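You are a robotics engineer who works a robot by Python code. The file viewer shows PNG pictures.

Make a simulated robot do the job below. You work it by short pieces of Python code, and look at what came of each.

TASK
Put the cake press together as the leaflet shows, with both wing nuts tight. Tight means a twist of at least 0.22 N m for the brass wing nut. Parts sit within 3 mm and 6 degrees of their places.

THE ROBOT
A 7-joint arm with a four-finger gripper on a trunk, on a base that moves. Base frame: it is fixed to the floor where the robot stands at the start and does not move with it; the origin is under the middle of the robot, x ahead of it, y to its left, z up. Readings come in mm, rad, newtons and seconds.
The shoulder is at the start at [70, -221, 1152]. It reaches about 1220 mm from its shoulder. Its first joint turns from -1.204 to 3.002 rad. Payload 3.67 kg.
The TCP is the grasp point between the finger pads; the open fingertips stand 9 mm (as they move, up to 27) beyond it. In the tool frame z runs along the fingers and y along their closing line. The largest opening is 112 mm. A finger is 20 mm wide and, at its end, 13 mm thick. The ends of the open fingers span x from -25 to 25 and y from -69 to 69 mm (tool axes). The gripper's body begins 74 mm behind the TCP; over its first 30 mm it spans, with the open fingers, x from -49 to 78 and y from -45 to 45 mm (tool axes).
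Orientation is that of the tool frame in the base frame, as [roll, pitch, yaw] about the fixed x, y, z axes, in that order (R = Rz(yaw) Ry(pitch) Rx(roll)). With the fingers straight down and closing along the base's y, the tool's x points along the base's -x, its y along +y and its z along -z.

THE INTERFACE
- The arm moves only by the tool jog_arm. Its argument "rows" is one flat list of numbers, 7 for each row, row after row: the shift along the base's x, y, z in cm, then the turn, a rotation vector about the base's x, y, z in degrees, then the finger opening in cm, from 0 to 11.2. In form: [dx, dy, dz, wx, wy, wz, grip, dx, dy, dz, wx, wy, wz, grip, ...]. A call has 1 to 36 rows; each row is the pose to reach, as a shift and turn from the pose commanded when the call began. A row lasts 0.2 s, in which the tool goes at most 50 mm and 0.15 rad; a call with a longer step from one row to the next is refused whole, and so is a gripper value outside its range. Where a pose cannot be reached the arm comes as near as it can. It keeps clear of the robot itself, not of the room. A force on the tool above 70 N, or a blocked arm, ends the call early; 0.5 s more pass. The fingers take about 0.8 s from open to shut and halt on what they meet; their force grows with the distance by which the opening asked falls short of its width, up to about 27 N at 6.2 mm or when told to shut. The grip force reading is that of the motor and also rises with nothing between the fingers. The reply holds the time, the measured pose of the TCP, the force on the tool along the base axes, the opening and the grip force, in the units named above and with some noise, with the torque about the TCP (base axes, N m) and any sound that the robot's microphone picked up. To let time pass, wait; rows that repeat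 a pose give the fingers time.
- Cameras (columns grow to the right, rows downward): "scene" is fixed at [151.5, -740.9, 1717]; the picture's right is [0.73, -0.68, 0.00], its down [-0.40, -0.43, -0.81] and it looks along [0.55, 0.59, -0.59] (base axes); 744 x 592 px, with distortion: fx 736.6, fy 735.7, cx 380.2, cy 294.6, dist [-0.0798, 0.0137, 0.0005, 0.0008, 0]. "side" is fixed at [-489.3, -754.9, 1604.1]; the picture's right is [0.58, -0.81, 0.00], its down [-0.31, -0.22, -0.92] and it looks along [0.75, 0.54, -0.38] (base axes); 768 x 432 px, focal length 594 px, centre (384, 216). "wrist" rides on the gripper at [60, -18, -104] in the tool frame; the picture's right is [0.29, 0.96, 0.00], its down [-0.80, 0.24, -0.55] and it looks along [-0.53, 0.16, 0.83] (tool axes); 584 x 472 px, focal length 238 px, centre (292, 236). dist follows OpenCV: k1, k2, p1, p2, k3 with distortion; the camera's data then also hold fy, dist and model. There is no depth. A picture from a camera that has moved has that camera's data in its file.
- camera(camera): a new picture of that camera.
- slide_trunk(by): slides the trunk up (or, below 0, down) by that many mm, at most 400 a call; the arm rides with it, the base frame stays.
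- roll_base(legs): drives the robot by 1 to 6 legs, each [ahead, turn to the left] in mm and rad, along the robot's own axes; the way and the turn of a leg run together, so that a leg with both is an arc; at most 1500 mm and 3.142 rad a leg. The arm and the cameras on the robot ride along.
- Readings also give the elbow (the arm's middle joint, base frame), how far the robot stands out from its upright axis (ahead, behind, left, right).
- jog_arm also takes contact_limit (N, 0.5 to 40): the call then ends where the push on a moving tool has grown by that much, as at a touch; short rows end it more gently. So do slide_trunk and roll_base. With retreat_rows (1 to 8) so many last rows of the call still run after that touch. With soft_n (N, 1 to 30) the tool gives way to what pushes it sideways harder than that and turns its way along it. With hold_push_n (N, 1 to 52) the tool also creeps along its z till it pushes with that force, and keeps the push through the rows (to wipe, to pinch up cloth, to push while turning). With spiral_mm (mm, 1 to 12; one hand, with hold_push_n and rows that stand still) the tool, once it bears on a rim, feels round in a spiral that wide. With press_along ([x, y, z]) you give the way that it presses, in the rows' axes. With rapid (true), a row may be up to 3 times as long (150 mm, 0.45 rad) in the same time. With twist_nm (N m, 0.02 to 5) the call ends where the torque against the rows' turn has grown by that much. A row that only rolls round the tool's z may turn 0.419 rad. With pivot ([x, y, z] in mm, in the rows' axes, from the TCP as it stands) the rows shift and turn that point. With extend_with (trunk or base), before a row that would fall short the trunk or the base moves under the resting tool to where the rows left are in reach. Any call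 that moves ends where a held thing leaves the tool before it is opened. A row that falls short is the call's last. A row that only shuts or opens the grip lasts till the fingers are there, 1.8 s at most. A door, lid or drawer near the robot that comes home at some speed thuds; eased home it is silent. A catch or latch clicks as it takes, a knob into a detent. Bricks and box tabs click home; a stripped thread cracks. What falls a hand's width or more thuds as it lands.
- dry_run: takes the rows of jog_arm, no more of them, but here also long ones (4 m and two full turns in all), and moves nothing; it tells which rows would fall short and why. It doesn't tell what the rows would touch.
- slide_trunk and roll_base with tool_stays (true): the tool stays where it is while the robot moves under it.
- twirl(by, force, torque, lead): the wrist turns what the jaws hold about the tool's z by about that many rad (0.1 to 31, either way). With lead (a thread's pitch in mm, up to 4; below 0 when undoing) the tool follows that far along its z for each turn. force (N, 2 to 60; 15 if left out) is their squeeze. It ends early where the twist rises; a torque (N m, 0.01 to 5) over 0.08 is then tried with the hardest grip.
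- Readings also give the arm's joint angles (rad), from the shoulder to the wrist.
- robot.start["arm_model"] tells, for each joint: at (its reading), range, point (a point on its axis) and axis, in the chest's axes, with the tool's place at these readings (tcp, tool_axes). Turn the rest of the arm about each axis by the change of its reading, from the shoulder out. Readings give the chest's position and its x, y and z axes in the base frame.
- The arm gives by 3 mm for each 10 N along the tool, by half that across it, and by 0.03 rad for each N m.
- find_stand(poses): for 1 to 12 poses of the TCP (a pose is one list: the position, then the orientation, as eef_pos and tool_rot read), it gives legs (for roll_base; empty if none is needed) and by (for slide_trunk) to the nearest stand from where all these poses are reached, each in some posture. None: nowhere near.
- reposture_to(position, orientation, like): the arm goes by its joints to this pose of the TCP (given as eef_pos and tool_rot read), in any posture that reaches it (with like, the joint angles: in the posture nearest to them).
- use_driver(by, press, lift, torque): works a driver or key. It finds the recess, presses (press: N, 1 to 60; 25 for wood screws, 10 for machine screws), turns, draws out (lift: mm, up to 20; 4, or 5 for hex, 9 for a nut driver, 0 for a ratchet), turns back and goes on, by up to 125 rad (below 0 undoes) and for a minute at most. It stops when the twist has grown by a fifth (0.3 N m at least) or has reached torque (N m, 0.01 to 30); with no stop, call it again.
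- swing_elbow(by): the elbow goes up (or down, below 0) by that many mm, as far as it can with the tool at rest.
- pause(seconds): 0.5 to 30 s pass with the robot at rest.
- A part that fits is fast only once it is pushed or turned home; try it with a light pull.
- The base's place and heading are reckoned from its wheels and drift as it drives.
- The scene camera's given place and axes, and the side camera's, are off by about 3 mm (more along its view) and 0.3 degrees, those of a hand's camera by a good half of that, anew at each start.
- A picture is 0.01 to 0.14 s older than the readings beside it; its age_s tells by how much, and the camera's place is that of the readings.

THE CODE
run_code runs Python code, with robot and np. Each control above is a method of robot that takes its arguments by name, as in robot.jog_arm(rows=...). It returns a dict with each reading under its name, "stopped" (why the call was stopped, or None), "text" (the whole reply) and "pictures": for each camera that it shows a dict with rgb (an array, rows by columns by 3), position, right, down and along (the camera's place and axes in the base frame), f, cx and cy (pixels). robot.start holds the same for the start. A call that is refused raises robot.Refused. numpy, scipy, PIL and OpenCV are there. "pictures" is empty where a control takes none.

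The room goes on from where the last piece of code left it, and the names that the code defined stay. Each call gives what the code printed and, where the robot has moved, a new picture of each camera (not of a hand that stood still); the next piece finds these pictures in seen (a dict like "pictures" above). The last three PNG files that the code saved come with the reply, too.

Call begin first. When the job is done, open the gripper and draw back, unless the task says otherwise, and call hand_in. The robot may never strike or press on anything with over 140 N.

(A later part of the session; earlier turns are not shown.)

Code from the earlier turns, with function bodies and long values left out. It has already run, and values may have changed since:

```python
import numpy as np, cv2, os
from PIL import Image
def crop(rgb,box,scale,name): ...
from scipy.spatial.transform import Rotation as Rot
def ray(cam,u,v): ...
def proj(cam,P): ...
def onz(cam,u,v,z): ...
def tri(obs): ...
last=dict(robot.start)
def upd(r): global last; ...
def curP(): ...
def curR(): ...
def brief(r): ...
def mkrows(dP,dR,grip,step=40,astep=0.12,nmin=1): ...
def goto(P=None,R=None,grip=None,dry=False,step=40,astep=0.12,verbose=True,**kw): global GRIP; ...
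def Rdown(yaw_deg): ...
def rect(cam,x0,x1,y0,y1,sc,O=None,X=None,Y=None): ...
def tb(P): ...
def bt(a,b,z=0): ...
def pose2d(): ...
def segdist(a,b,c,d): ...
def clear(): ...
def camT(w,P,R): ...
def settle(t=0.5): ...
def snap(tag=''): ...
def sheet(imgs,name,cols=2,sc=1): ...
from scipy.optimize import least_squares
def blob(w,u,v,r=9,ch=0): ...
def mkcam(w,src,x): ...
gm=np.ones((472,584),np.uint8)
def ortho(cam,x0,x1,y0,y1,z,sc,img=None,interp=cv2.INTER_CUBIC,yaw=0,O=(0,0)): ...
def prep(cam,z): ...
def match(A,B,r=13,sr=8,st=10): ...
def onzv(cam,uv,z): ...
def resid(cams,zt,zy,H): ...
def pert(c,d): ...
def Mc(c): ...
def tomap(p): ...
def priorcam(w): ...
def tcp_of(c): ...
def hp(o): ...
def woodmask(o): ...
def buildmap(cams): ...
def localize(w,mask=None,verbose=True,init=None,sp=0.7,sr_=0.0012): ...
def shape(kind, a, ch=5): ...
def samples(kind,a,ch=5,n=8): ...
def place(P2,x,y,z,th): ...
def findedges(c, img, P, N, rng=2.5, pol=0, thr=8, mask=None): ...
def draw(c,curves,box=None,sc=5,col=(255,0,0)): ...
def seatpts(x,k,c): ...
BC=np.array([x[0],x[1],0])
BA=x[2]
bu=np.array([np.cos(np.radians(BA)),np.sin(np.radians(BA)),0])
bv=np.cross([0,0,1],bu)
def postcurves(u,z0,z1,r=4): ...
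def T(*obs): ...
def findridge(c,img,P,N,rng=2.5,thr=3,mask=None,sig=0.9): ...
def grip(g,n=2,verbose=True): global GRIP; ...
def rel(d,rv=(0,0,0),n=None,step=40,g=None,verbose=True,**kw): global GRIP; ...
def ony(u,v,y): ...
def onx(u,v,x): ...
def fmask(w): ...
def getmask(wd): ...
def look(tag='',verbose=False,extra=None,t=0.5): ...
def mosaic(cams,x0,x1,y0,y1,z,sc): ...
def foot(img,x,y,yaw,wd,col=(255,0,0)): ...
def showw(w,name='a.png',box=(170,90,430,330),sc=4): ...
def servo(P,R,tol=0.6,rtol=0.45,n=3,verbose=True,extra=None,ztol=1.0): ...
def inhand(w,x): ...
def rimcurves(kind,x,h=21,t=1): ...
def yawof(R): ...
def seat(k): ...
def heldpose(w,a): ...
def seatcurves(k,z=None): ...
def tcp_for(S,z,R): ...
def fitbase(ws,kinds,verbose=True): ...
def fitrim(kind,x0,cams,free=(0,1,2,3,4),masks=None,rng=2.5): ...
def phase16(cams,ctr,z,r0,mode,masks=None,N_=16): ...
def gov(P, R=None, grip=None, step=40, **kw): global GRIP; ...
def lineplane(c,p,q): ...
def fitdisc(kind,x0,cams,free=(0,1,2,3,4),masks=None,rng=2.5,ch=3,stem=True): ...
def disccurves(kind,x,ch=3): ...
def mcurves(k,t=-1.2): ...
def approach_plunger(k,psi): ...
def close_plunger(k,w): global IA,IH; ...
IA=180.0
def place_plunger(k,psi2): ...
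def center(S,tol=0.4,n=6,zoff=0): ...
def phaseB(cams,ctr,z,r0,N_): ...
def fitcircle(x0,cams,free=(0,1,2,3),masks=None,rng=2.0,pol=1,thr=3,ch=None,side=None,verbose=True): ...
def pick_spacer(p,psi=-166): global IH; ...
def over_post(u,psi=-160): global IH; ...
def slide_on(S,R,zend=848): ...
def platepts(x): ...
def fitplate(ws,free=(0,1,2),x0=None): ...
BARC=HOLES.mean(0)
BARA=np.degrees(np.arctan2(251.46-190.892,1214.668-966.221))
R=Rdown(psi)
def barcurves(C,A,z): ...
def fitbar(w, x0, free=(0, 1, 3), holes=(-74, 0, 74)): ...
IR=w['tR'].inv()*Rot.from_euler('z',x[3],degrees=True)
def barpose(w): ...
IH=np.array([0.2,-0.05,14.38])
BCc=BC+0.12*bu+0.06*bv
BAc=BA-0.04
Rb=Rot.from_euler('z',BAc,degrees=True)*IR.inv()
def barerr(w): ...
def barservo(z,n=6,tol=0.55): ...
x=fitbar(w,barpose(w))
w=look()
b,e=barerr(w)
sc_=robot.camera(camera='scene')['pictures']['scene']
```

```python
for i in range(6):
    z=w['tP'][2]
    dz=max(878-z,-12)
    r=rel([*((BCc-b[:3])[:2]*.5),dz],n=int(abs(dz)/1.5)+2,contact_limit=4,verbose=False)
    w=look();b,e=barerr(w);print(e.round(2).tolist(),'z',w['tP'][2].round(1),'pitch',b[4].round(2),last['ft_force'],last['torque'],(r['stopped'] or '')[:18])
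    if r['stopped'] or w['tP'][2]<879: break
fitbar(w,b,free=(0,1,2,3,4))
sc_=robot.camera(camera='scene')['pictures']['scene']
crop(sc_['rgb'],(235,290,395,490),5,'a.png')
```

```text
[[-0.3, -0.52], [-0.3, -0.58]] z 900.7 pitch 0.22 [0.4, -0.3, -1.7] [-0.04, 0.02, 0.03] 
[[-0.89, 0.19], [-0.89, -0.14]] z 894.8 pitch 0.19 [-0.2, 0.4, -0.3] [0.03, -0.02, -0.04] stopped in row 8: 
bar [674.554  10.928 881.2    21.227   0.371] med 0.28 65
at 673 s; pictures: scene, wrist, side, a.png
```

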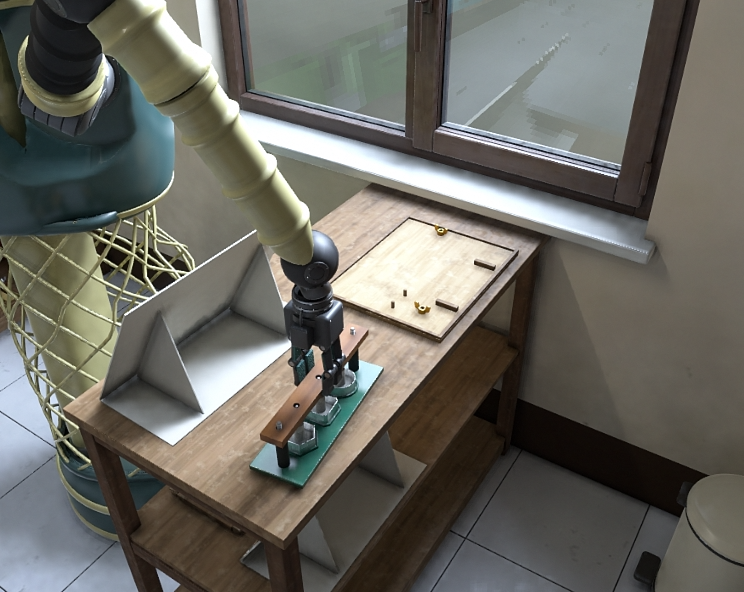

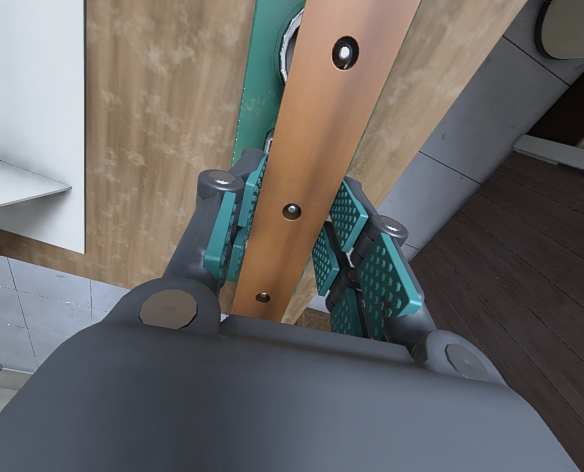

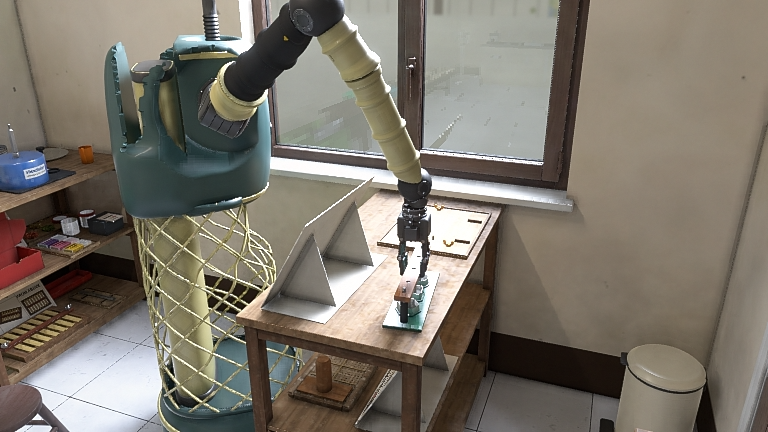

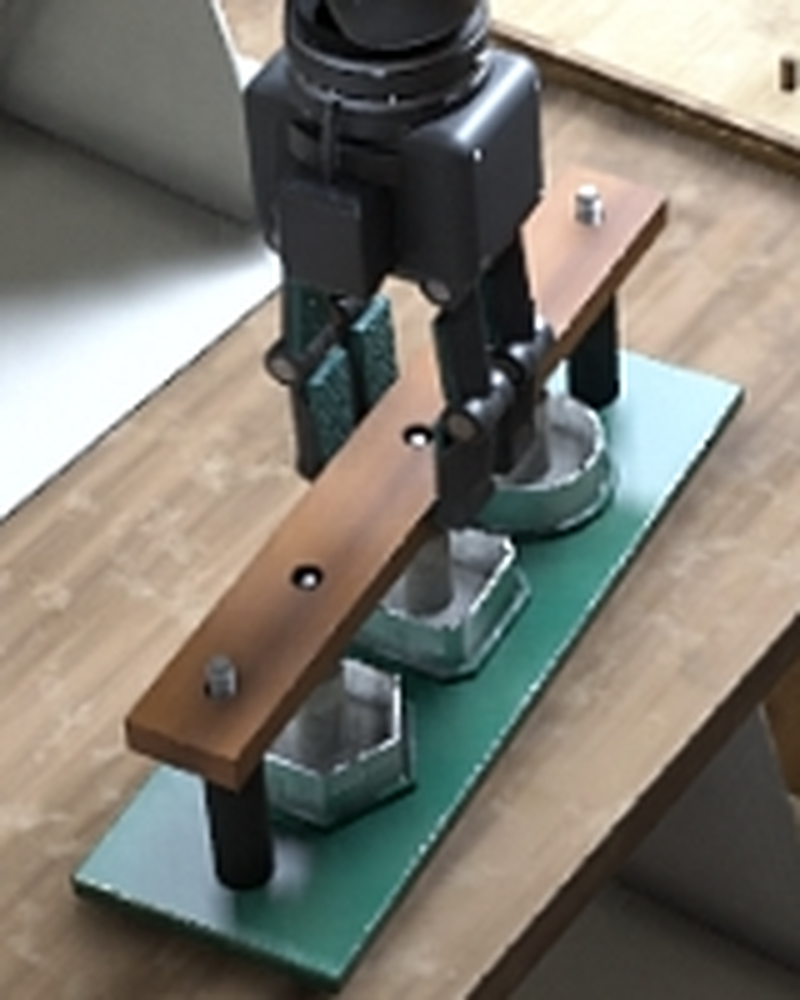

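```python
for i in range(6):
    z=w['tP'][2]
    dz=max(878-z,-9)
    r=rel([*((BCc-b[:3])[:2]*.7),dz],n=int(abs(dz)/1.2)+2,contact_limit=5,verbose=False)
    w=look();b,e=barerr(w);print(e.round(2).tolist(),'z',w['tP'][2].round(1),'pitch',b[4].round(2),last['ft_force'],last['torque'],(r['stopped'] or '')[:18])
    if w['tP'][2]<882: break
fitbar(w,b,free=(0,1,2,3,4))
sc_=robot.camera(camera='scene')['pictures']['scene']
crop(sc_['rgb'],(235,290,395,490),5,'a.png')
```

```text
[[-0.38, 0.5], [-0.38, 0.94]] z 885.4 pitch 0.23 [-0.2, -0.9, -2.1] [-0.01, -0.02, 0.11] 
[[0.5, 0.4], [0.5, 0.19]] z 881.6 pitch 0.26 [0.2, -0.1, -2.5] [-0.01, 0.01, 0.0] stopped in row 8: 
bar [675.733  11.793 867.545  21.308   0.218] med 0.3 60
at 678 s; pictures: scene, wrist, side, a.png
```

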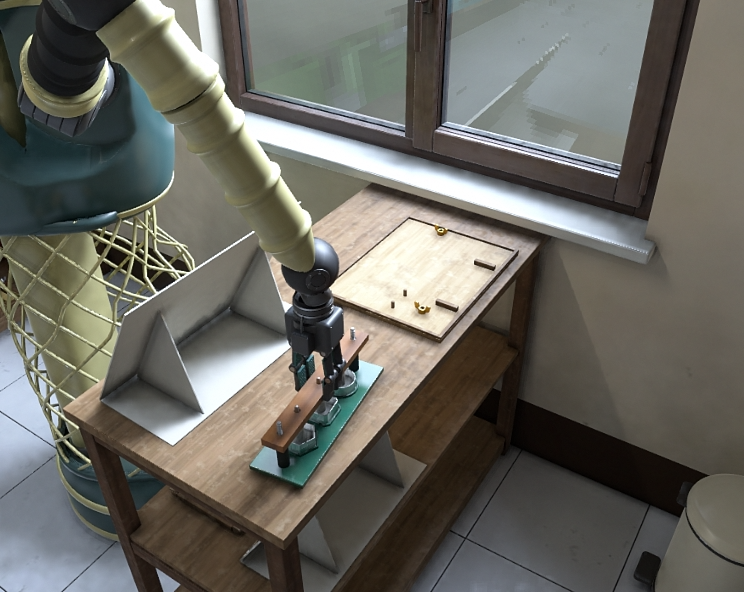

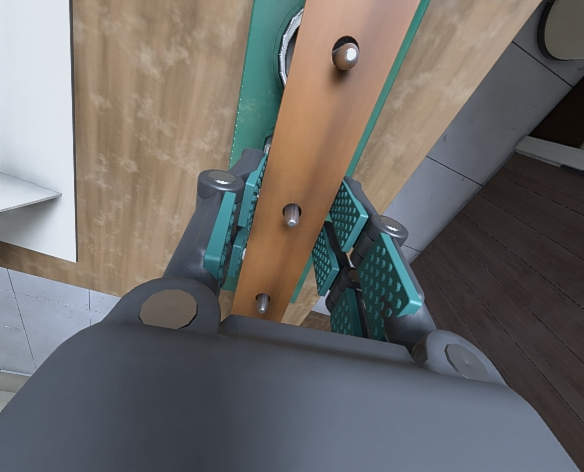

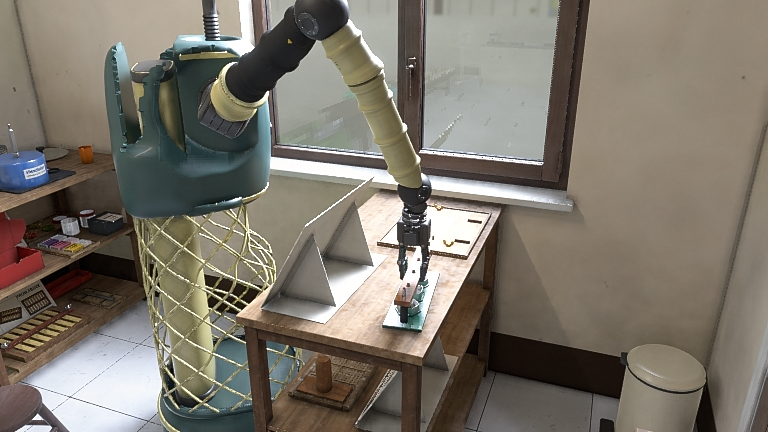

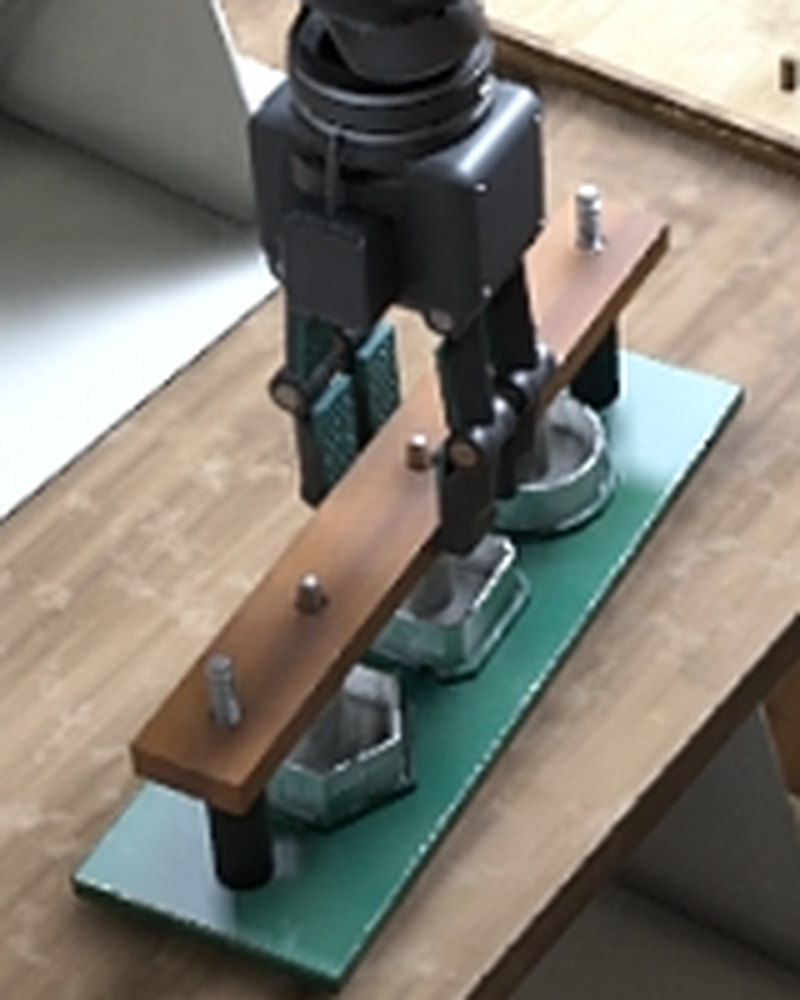

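```python
grip(4.5,2,False);grip(6.0,2)
rel([0,0,60],step=15)
w=look();x=fitbar(w,[*BCc[:2],867,BAc,0],free=(0,1,2,3,4));fitplate([w])
rel([0,0,25])
NUT=[np.array([1015.5,90.9,801.5]),np.array([1271.4,272.2,802.6])]
r=goto([NUT[0][0],NUT[0][1],950],Rdown(-170),grip=8);clear()
nv=[]
for (dx,dy,z,yaw) in [(0,0,865,-170),(15,5,860,-170),(-45,-10,860,-170),(0,0,865,-85),(0,-45,860,-85)]:
    gov([NUT[0][0]+dx,NUT[0][1]+dy,z],Rdown(yaw),step=20,verbose=False);nv.append(look());clear()
def zoom(w,P,half=40,sc=6,curves=()):
    u,v=proj(w['cam'],P)[0];box=(int(u)-half,int(v)-half,int(u)+half,int(v)+half)
    return draw(w['cam'],list(curves) or [np.array([P,P])],box=box,sc=sc),box
ims=[]
for w in nv:
    im,box=zoom(w,NUT[0]+[0,0,3]);ims.append(im);print(box)
sheet(ims,'a.png',3)
```

```text
t 679.4 pos [675.8, 13.2, 879.2] rot [3.138, -0.003, 0.369] F [-0.4, 0.1, -0.8] T [-0.05, -0.01, -0.01] w 59.4 gf 0.2 stop None
t 680.7 pos [674.9, 13.7, 940.7] rot [3.138, -0.003, 0.369] F [1.4, 0.3, -0.6] T [0.02, -0.01, -0.06] w 59.4 gf 0.0 stop None
bar [675.777  11.728 867.229  21.256   0.146] med 0.35 63
plate [675.118  11.103  21.344 794.297 154.743  49.528] med 0.03 46
t 682.5 pos [676.0, 13.0, 967.2] rot [3.138, -0.003, 0.369] F [0.0, 0.5, 0.3] T [-0.01, 0.04, -0.02] w 59.4 gf 0.1 stop None
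t 685.4 pos [1017.7, 90.0, 945.7] rot [3.141, 0.007, 0.179] F [0.5, -0.1, -0.3] T [-0.01, -0.01, -0.01] w 79.6 gf 0.1 stop None
clear fore 267 upper 379 elbow [ 737.1  170.5 1548.6] joints [2.304, 0.394, 0.194, 1.857, 2.358, 0.602, -0.367]
clear fore 230 upper 358 elbow [ 776.2  155.9 1500.9] joints [2.171, 0.365, 0.168, 1.822, 2.311, 0.48, -0.323]
clear fore 231 upper 355 elbow [ 789.   158.1 1492.3] joints [2.149, 0.342, 0.187, 1.798, 2.34, 0.478, -0.328]
clear fore 214 upper 360 elbow [ 756.8  152.9 1505.7] joints [2.199, 0.398, 0.113, 1.874, 2.3, 0.447, -0.353]
clear fore 225 upper 327 elbow [ 699.1   99.6 1443.9] joints [2.093, 0.585, 0.405, 1.82, 1.951, 0.689, -1.587]
clear fore 251 upper 321 elbow [ 691.4   93.6 1433.8] joints [2.072, 0.606, 0.407, 1.733, 1.993, 0.717, -1.681]
(248, 136, 328, 216)
(246, 165, 326, 245)
(269, 76, 349, 156)
(251, 144, 331, 224)
(277, 78, 357, 158)
at 698 s; pictures: scene, wrist, side, a.png
```

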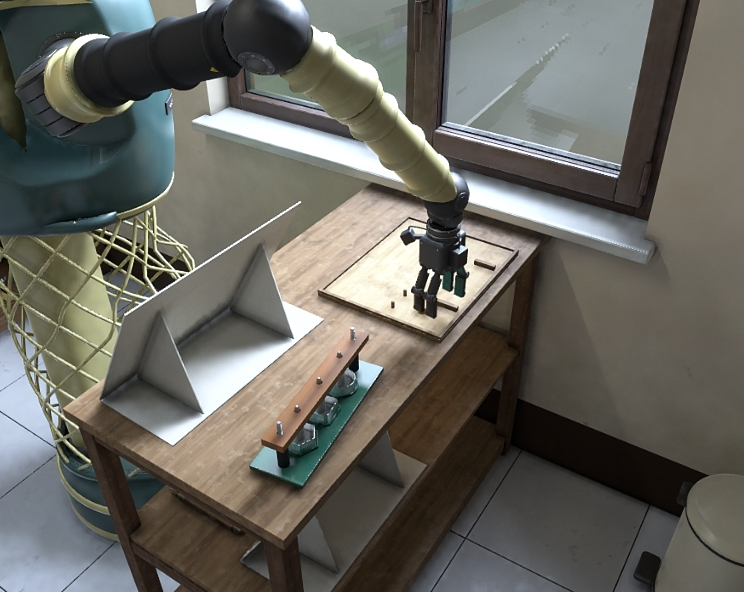

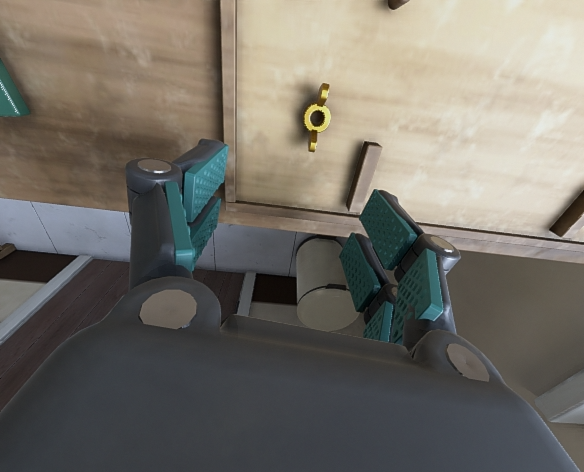

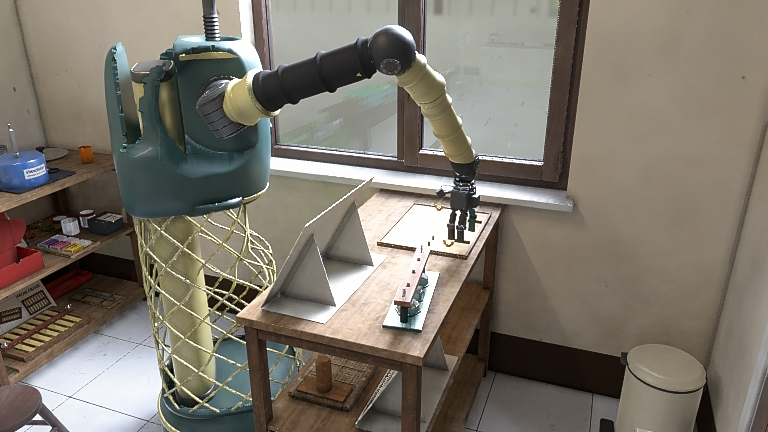

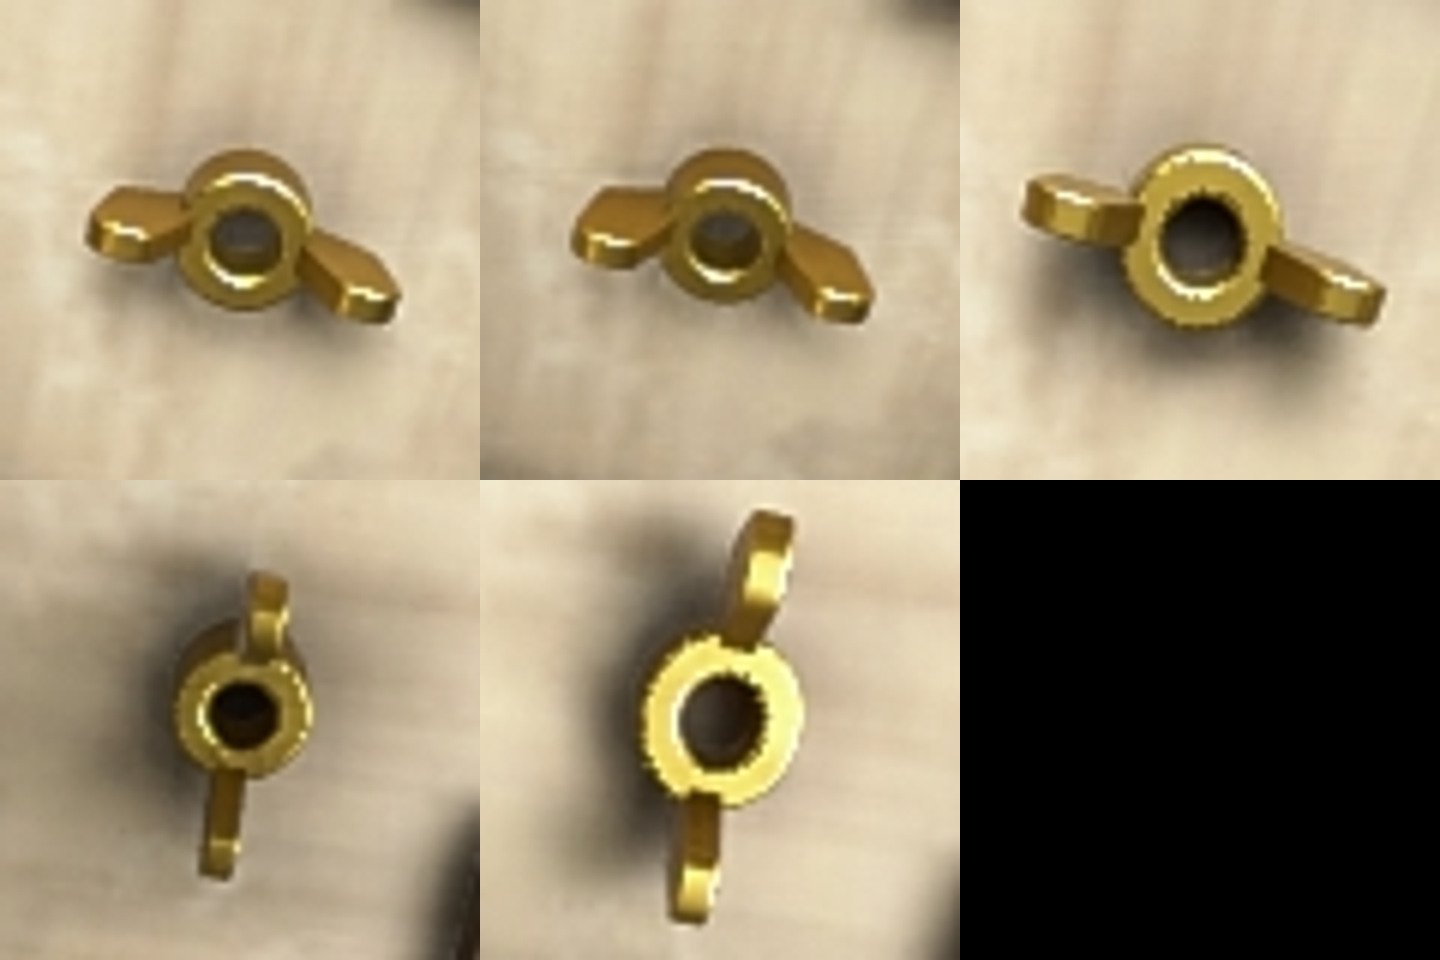

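```python
boxes=[(248,136),(246,165),(269,76),(251,144),(277,78)]
def zp(i,u,v):
    return (nv[i]['cam'],boxes[i][0]+(u-480*(i%3)+.5)/6-.5,boxes[i][1]+(v-480*(i//3)+.5)/6-.5)
cams=[w['cam'] for w in nv];ms=[w['mask'] for w in nv]
h=fitcircle([*NUT[0][:2],802,4.2],cams,masks=ms,pol=1,ch=0,thr=8)
ho=fitcircle([*h[:3],8.3],cams,masks=ms,pol=1,ch=2,thr=6,side='far')
wa=tri([zp(0,120,244),zp(1,607,251),zp(2,1070,216),zp(3,267,630),zp(4,767,575)])
wb=tri([zp(0,368,305),zp(1,842,305),zp(2,1340,298),zp(3,222,855),zp(4,695,880)])
print(wa,wb)
d=wa[0]-wb[0];print('wing dir',np.degrees(np.arctan2(d[1],d[0])),np.linalg.norm(d))
NA=np.degrees(np.arctan2(d[1],d[0]));nu=np.array([np.cos(np.radians(NA)),np.sin(np.radians(NA)),0]);nn=np.cross([0,0,1],nu)
# side view in the wings' plane
ims=[rect(cams[i],-25,25,790,820,14,np.array([h[0],h[1],0])+nn*(-2),nu,np.array([0,0,1.])) for i in (0,1)]
ims+=[ortho(cams[i],-25,25,-15,15,z,14,yaw=NA,O=h[:2]) for i,z in ((2,h[2]),(4,wa[0][2]))]
sheet([im[:420,:700] for im in ims],'a.png',2)
```

```text
circle [1015.304   91.195  802.956    4.397] med 0.131 124
circle [1014.432   90.507  801.831    8.468] med 0.258 58
(array([1012.441,  105.038,  813.315]), array([0.377, 0.167, 0.159, 0.044, 0.274])) (array([1017.931,   77.117,  812.231]), array([0.601, 0.394, 0.424, 0.247, 0.651]))
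wing dir 101.12346078589768 28.4758904359878
at 698 s; pictures: a.png
```

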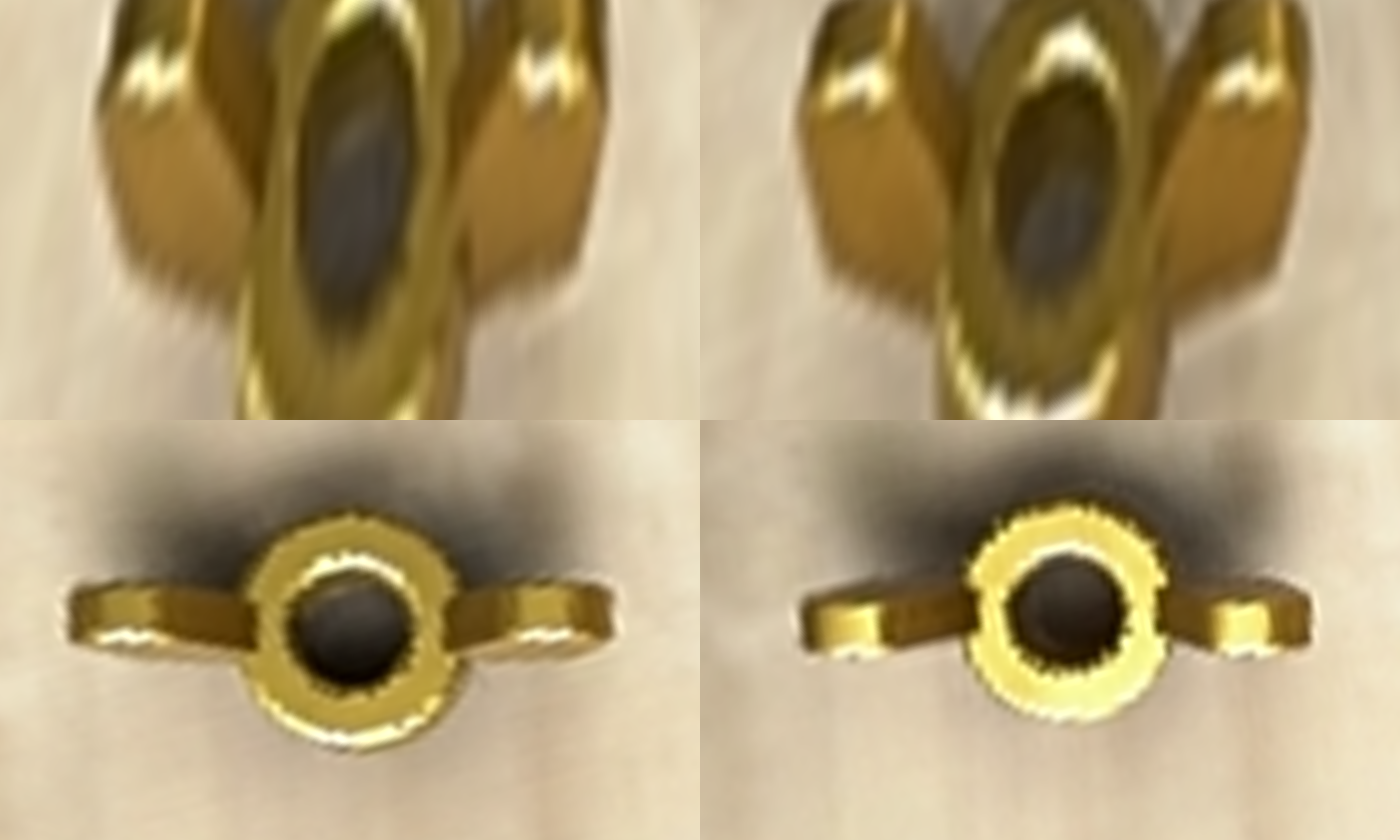

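```python
def nutcurves(P,A):
    # P: centre of the hub's top
    u=np.array([np.cos(np.radians(A)),np.sin(np.radians(A)),0]);n=np.cross([0,0,1],u);P=np.array(P[:3]);zz=np.array([0,0,1.])
    cs=[place(shape('rd',r_),P[0],P[1],P[2]+dz,0) for r_,dz in ((4.4,0),(8.4,0))]
    for s_ in (1,-1): cs.append(np.array([P+s_*u*a+n*b+zz*10.3 for a,b in ((12,-2),(16.5,-2),(16.5,2),(12,2))]))
    return cs
def pick_nut(h,A,psi):
    global IH,IA
    R=Rdown(psi)
    gov([h[0],h[1],850],R,grip=3.0,step=15)
    w=servo([h[0],h[1],846],R,n=2,tol=0.8)
    gov([h[0],h[1],823],step=5,contact_limit=4);assert last['stopped'] is None
    w=servo([h[0],h[1],822],R,n=4,tol=0.5,ztol=0.7)
    ims=[draw(w['cam'],nutcurves(h,A),box=(245,150,345,260),sc=7)]
    grip(2.0,2,False);grip(1.4,2,False);grip(0.7,3,False)
    w=look();brief(last)
    IH=np.array([0,-0.1,w['tP'][2]-h[2]]);IA=A-yawof(w['tR']);print(IH,IA,w['tP'])
    ims.append(draw(w['cam'],nutcurves(w['tP']+w['tR'].apply(IH),A),box=(245,150,345,260),sc=7));sheet(ims,'a.png')
    return w
N1=np.array([1015.25,91.15,802.9])
w=pick_nut(N1,101.1,-78.9)
```

```text
t 699.6 pos [1015.8, 91.4, 847.7] rot [3.139, -0.003, 1.767] F [-0.1, -0.1, 0.4] T [-0.02, 0.03, 0.03] w 29.4 gf 0.1 stop None
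  err [ 0.04 -0.2  -3.51] [-0.31  0.08 -0.17] n 112
  err [0.32 0.46 0.12] [-0.32  0.05 -0.17] n 115
t 703.0 pos [1015.9, 90.9, 822.2] rot [3.139, -0.005, 1.765] F [-0.4, 0.0, 0.0] T [0.01, 0.0, 0.02] w 29.4 gf 0.1 stop None
  err [-0.03 -0.55 -1.81] [-0.34  0.04 -0.14] n 87
  err [ 1.   -0.4  -1.24] [-0.37  0.09 -0.15] n 90
  err [0.42 0.83 0.57] [-0.29  0.03 -0.17] n 86
  err [-0.24  0.62 -0.09] [-0.3   0.02 -0.14] n 66
  err [-0.58 -0.59 -0.33] [-0.31  0.07 -0.15] n 84
t 710.7 pos [1016.5, 91.0, 821.5] rot [-3.141, -0.005, 1.766] F [0.3, 1.4, 0.2] T [0.0, 0.0, 0.01] w 12.8 gf 26.9 stop None
[ 0.    -0.1   19.135] 179.83449664585441 [1015.808   91.853  822.035]
at 711 s; pictures: scene, wrist, side, a.png
```

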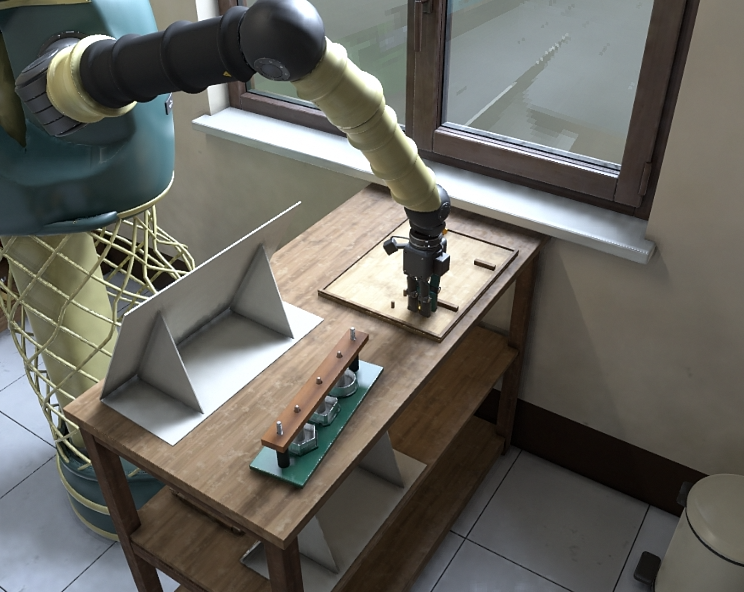

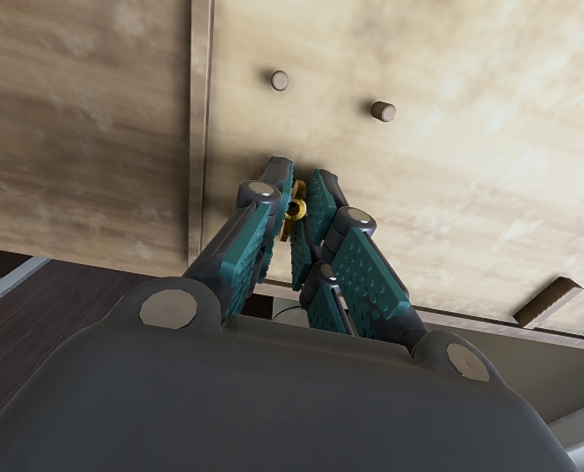

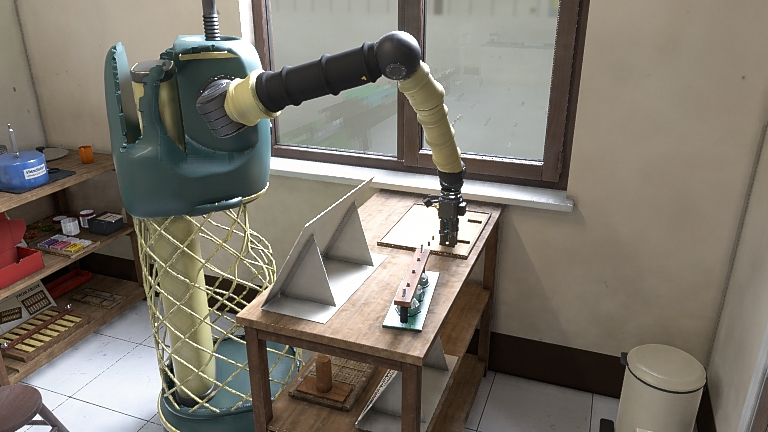

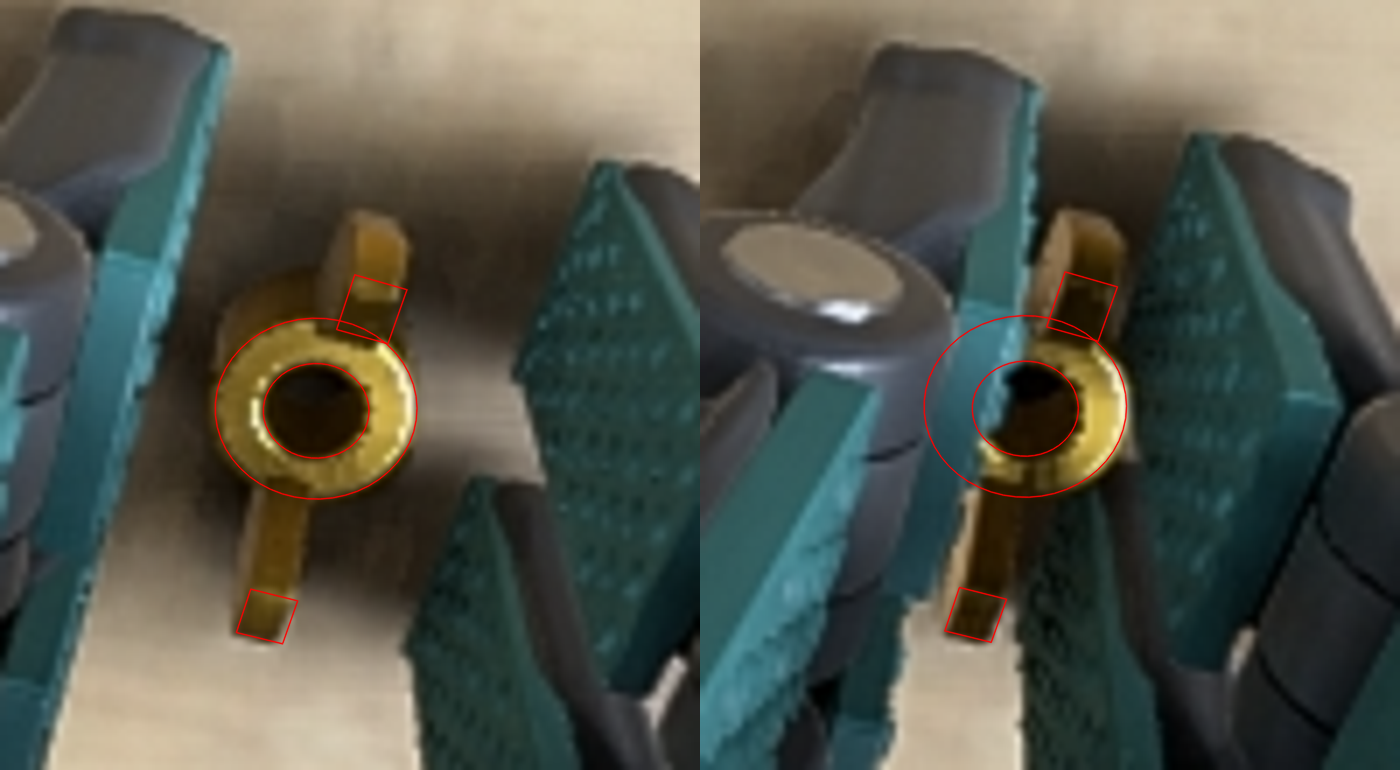

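```python
def nut_to_post(u,psi):
    S=BCc+u*bu;R=Rdown(psi)
    r=rel([0,0,18],n=4,contact_limit=5);assert r['stopped'] is None
    r=rel([0,0,120])
    r=goto([S[0],S[1],965],R,step=30);clear()
    gov([S[0],S[1],950],R,step=8)
    gov([S[0],S[1],927],R,step=5)
    w=servo(tcp_for(S,924,R),R,n=5,tol=0.45,rtol=0.5);clear()
    ims=[draw(w['cam'],nutcurves(w['tP']+w['tR'].apply(IH),yawof(w['tR'])+IA),box=(245,130,345,260),sc=7)]
    r=rel([0,0,-10],n=14,contact_limit=2.5)
    w=look();brief(last);print('tcp',w['tP'],'off',(w['tP']+w['tR'].apply(IH))[:2]-S[:2],'nut bottom',w['tP'][2]-IH[2]-10.6)
    ims.append(draw(w['cam'],nutcurves(w['tP']+w['tR'].apply(IH),yawof(w['tR'])+IA),box=(245,130,345,260),sc=7));sheet(ims,'a.png')
    print(r['text'])
    return S,w
S,w=nut_to_post(128,-70)
```

```text
t 711.9 pos [1016.6, 90.8, 838.9] rot [-3.141, -0.003, 1.766] F [-0.4, 0.3, 0.6] T [0.01, -0.01, -0.03] w 12.8 gf 26.6 stop None
t 713.7 pos [1018.9, 90.2, 959.2] rot [3.14, -0.005, 1.766] F [-0.4, 0.2, -0.3] T [0.01, 0.02, -0.01] w 12.8 gf 26.8 stop None
t 716.4 pos [790.7, 60.2, 964.3] rot [-3.139, 0.002, 1.921] F [-0.2, 0.0, -0.5] T [0.02, -0.03, -0.05] w 12.8 gf 26.6 stop None
clear fore 229 upper 363 elbow [ 418.7  125.9 1484.6] joints [2.627, 0.997, 0.051, 2.114, 1.785, 0.885, -1.995]
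t 718.3 pos [794.1, 57.5, 950.3] rot [-3.139, 0.002, 1.921] F [-0.4, -0.1, -0.4] T [0.0, 0.02, 0.04] w 12.8 gf 27.3 stop None
t 720.2 pos [792.9, 56.1, 927.3] rot [3.136, -0.001, 1.911] F [-0.2, 0.1, 0.2] T [0.04, 0.01, 0.03] w 12.8 gf 26.8 stop None
  err [ 1.59  2.07 -2.91] [-0.25  0.22  0.44] n 135
  err [ 0.09 -0.09 -0.28] [ 0.08 -0.11 -0.07] n 134
clear fore 209 upper 352 elbow [ 441.5  111.6 1468.2] joints [2.519, 0.99, 0.08, 2.089, 1.74, 0.826, -1.965]
t 724.1 pos [794.6, 57.3, 918.8] rot [-3.14, 0.0, 1.922] F [-1.6, -1.3, 0.5] T [0.0, 0.04, 0.0] w 12.8 gf 26.9 stop stopped in row 9: the force on the tool changed by as much as was asked; the commanded pose now lies on the row's line, as far along as the tool got
t 724.6 pos [794.6, 57.3, 918.7] rot [-3.14, 0.0, 1.922] F [-2.8, 0.2, 0.9] T [-0.05, 0.07, -0.02] w 12.8 gf 26.6 stop None
tcp [795.031  58.082 919.656] off [0.645 0.352] nut bottom 889.921732847781
time_s: 724.1
eef_pos: [794.6, 57.3, 918.8]
tool_rot: [-3.14, 0.0, 1.922]
ft_force: [-1.6, -1.3, 0.5]
torque: [0.0, 0.04, 0.0]
grip_width: 12.8
gripper_force: 26.9
joint angles: [2.503, 0.986, 0.086, 2.087, 1.735, 0.819, -1.958]
elbow: [443.9, 109.1, 1465.0]
joints allow a turn about the tool's z of: [5.76, -1.047]
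trunk travel left (down, up): [-702.0, 138.0]
robot x, y, heading: [661.2, 781.4, -0.71]
stands out: [642.0, 280.0, 300.0, 752.0]
chest position: [662.5, 780.7, 1254.1]
chest axes: [[0.7582, -0.652, -0.0001], [0.652, 0.7582, 0.0008], [-0.0005, -0.0006, 1.0]]
stopped in row 9: the force on the tool changed by as much as was asked; the commanded pose now lies on the row's line, as far along as the tool got
at 725 s; pictures: scene, wrist, side, a.png
```

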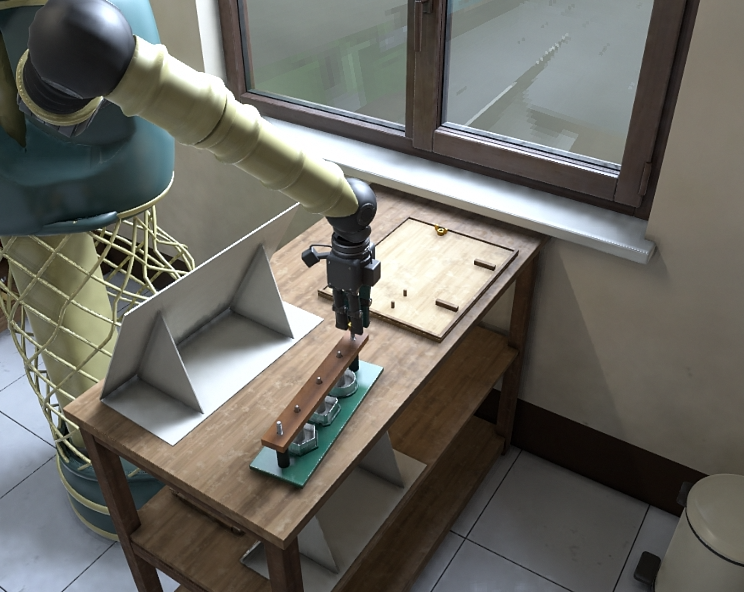

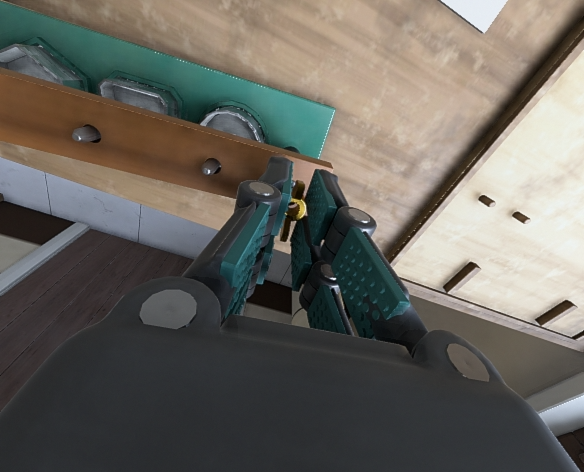

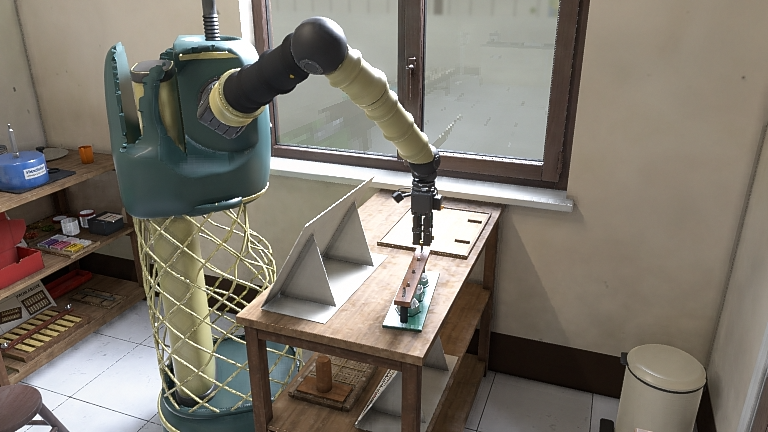

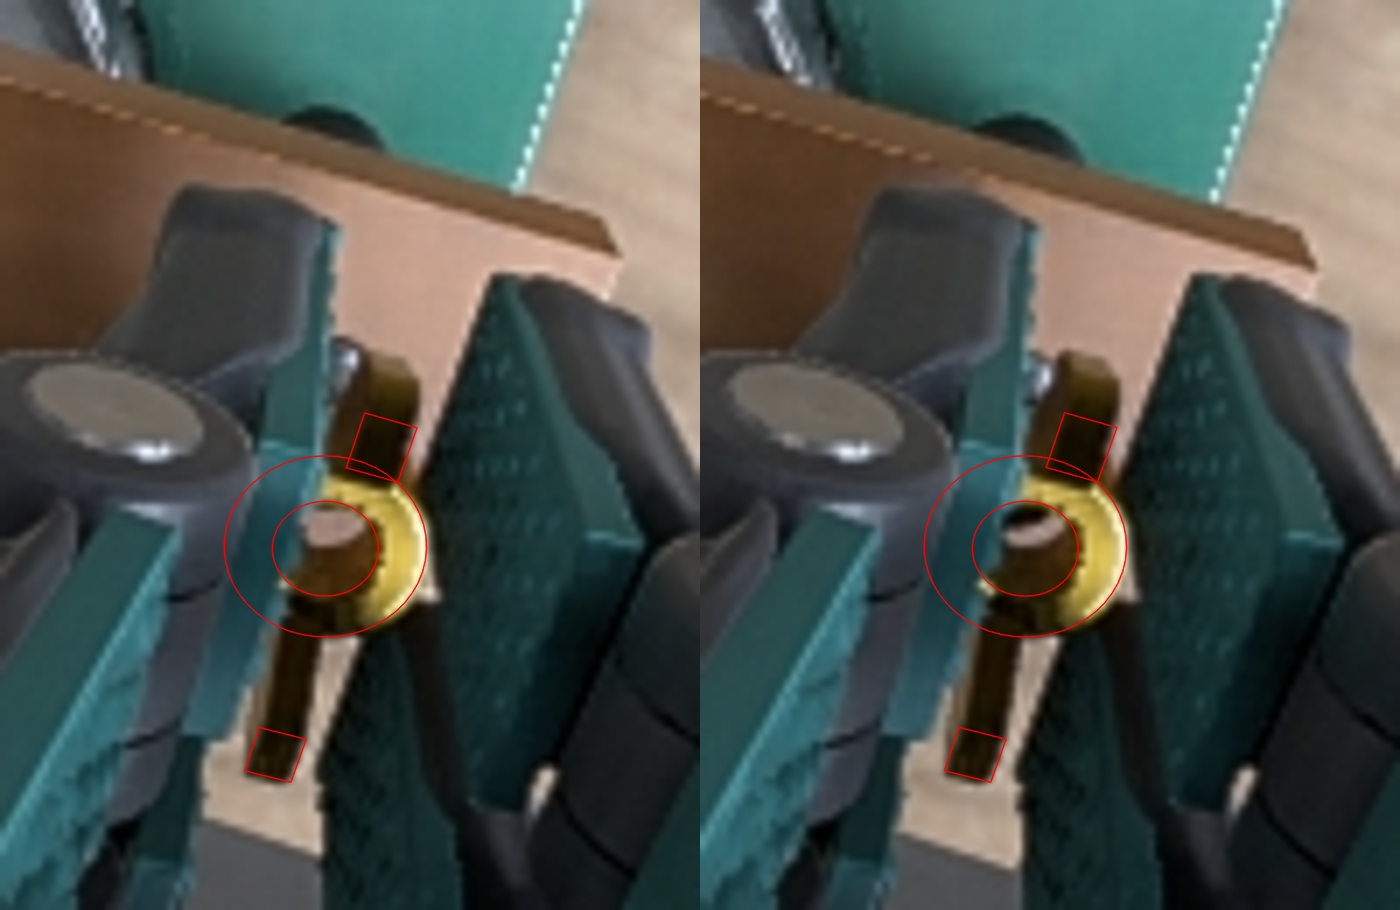

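```python
def nstate(tag=''):
    w=look();e=(w['tP']+w['tR'].apply(IH))[:2]-S[:2]
    tilt=np.degrees(np.cross([0,0,-1],w['tR'].as_matrix()[:,2]))[:2]
    print(tag,'off',e.round(2),'z',w['tP'][2].round(2),'yaw',yawof(w['tR']).round(1),'tilt',tilt.round(2),'F',last['ft_force'],'T',last['torque'],'w',last['grip_width'],'gf',last['gripper_force'],'j7',last['joint angles'][6],'n',w['nm'])
    return w,e
w,e=nstate('now')
r=rel([-e[0]*.8,-e[1]*.8,0],verbose=False);w,e=nstate('centred')
r=rel([0,0,-6],n=10,contact_limit=4,verbose=False);print(r['stopped']);w,e=nstate('down')
print(last['text'])
Image.fromarray(draw(w['cam'],nutcurves(w['tP']+w['tR'].apply(IH),yawof(w['tR'])+IA),box=(245,130,345,260),sc=7)).save('a.png')
```

```text
now off [0.95 0.14] z 920.23 yaw -69.9 tilt [-0.01  0.22] F [-2.1, 0.4, 0.1] T [-0.01, 0.09, 0.03] w 12.8 gf 27.2 j7 -1.96 n 128
centred off [ 0.69 -0.15] z 919.85 yaw -69.9 tilt [-0.07  0.14] F [-1.0, -0.7, 1.1] T [-0.04, 0.06, 0.02] w 12.8 gf 26.9 j7 -1.96 n 131
None
down off [ 0.3  -0.29] z 913.49 yaw -69.9 tilt [-0.06  0.09] F [-0.2, -0.5, -0.2] T [0.02, 0.03, -0.02] w 12.8 gf 27.0 j7 -1.957 n 112
time_s: 728.8
eef_pos: [794.4, 58.1, 912.5]
tool_rot: [-3.142, 0.0, 1.922]
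ft_force: [-0.2, -0.5, -0.2]
mean force: [-0.03, 0.25, -0.13]
torque: [0.02, 0.03, -0.02]
grip_width: 12.8
gripper_force: 27.0
joint angles: [2.489, 0.988, 0.087, 2.082, 1.726, 0.81, -1.957]
elbow: [443.4, 104.5, 1461.2]
trunk travel left (down, up): [-702.0, 138.0]
robot x, y, heading: [661.2, 781.4, -0.71]
stands out: [642.0, 280.0, 300.0, 753.0]
chest position: [662.7, 780.6, 1254.1]
chest axes: [[0.7582, -0.652, -0.0002], [0.652, 0.7582, 0.0007], [-0.0003, -0.0007, 1.0]]
at 729 s; pictures: scene, wrist, side, a.png
```

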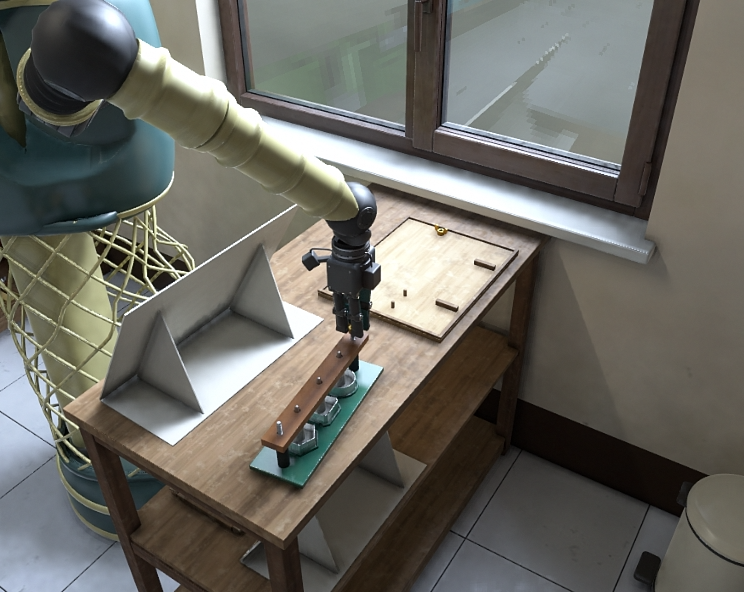

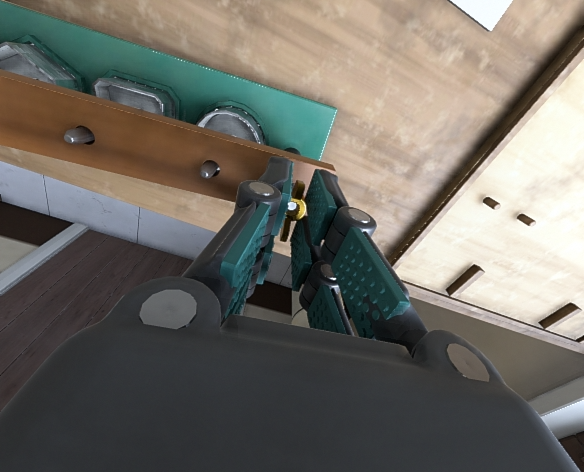

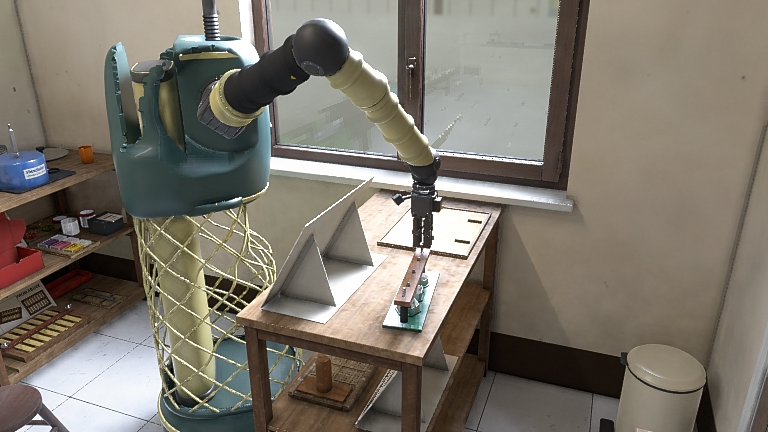

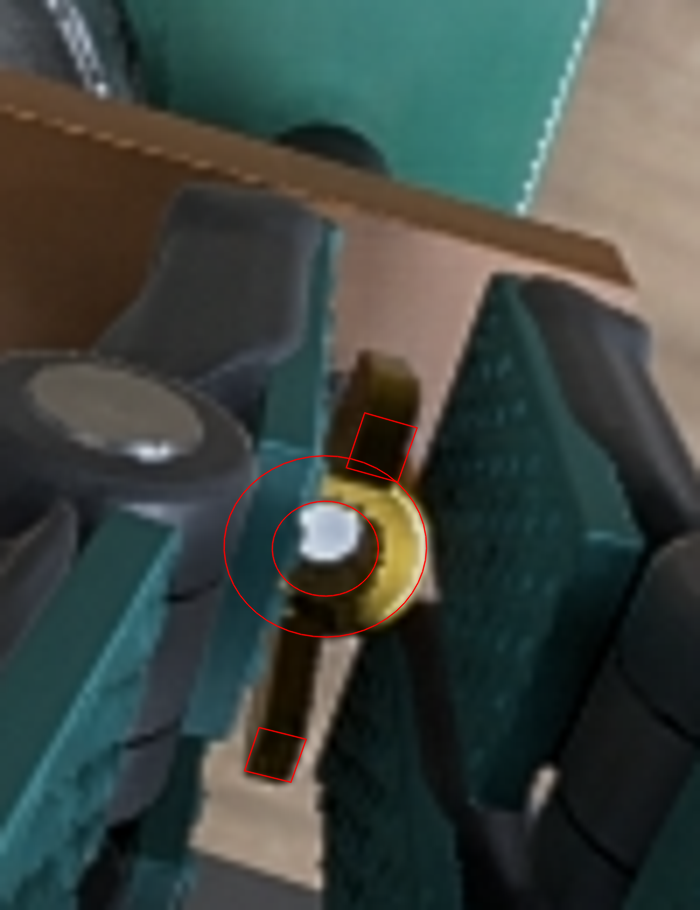

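```python
for i in range(4):
    r=rel([-e[0]*.5,-e[1]*.5,-6],n=8,contact_limit=4,verbose=False);print(r['stopped']);w,e=nstate('down')
    if r['stopped'] or w['tP'][2]<898: break
print('nut bottom',w['tP'][2]-IH[2]-10.6)
Image.fromarray(draw(w['cam'],nutcurves(w['tP']+w['tR'].apply(IH),yawof(w['tR'])+IA),box=(245,130,345,260),sc=7)).save('a.png')
```

```text
None
down off [0.11 0.81] z 907.06 yaw -69.9 tilt [-0.1  0.1] F [-0.4, -0.5, -1.0] T [0.0, 0.05, -0.01] w 12.8 gf 27.0 j7 -1.946 n 108
stopped in row 8: the force on the tool changed by as much as was asked; the commanded pose now lies on the row's line, as far along as the tool got
down off [-0.27  0.4 ] z 902.05 yaw -70.0 tilt [-0.03 -0.02] F [1.3, 1.3, -1.1] T [0.01, -0.09, 0.02] w 12.8 gf 27.0 j7 -1.946 n 102
nut bottom 872.3175988702777
at 734 s; pictures: scene, wrist, side, a.png
```

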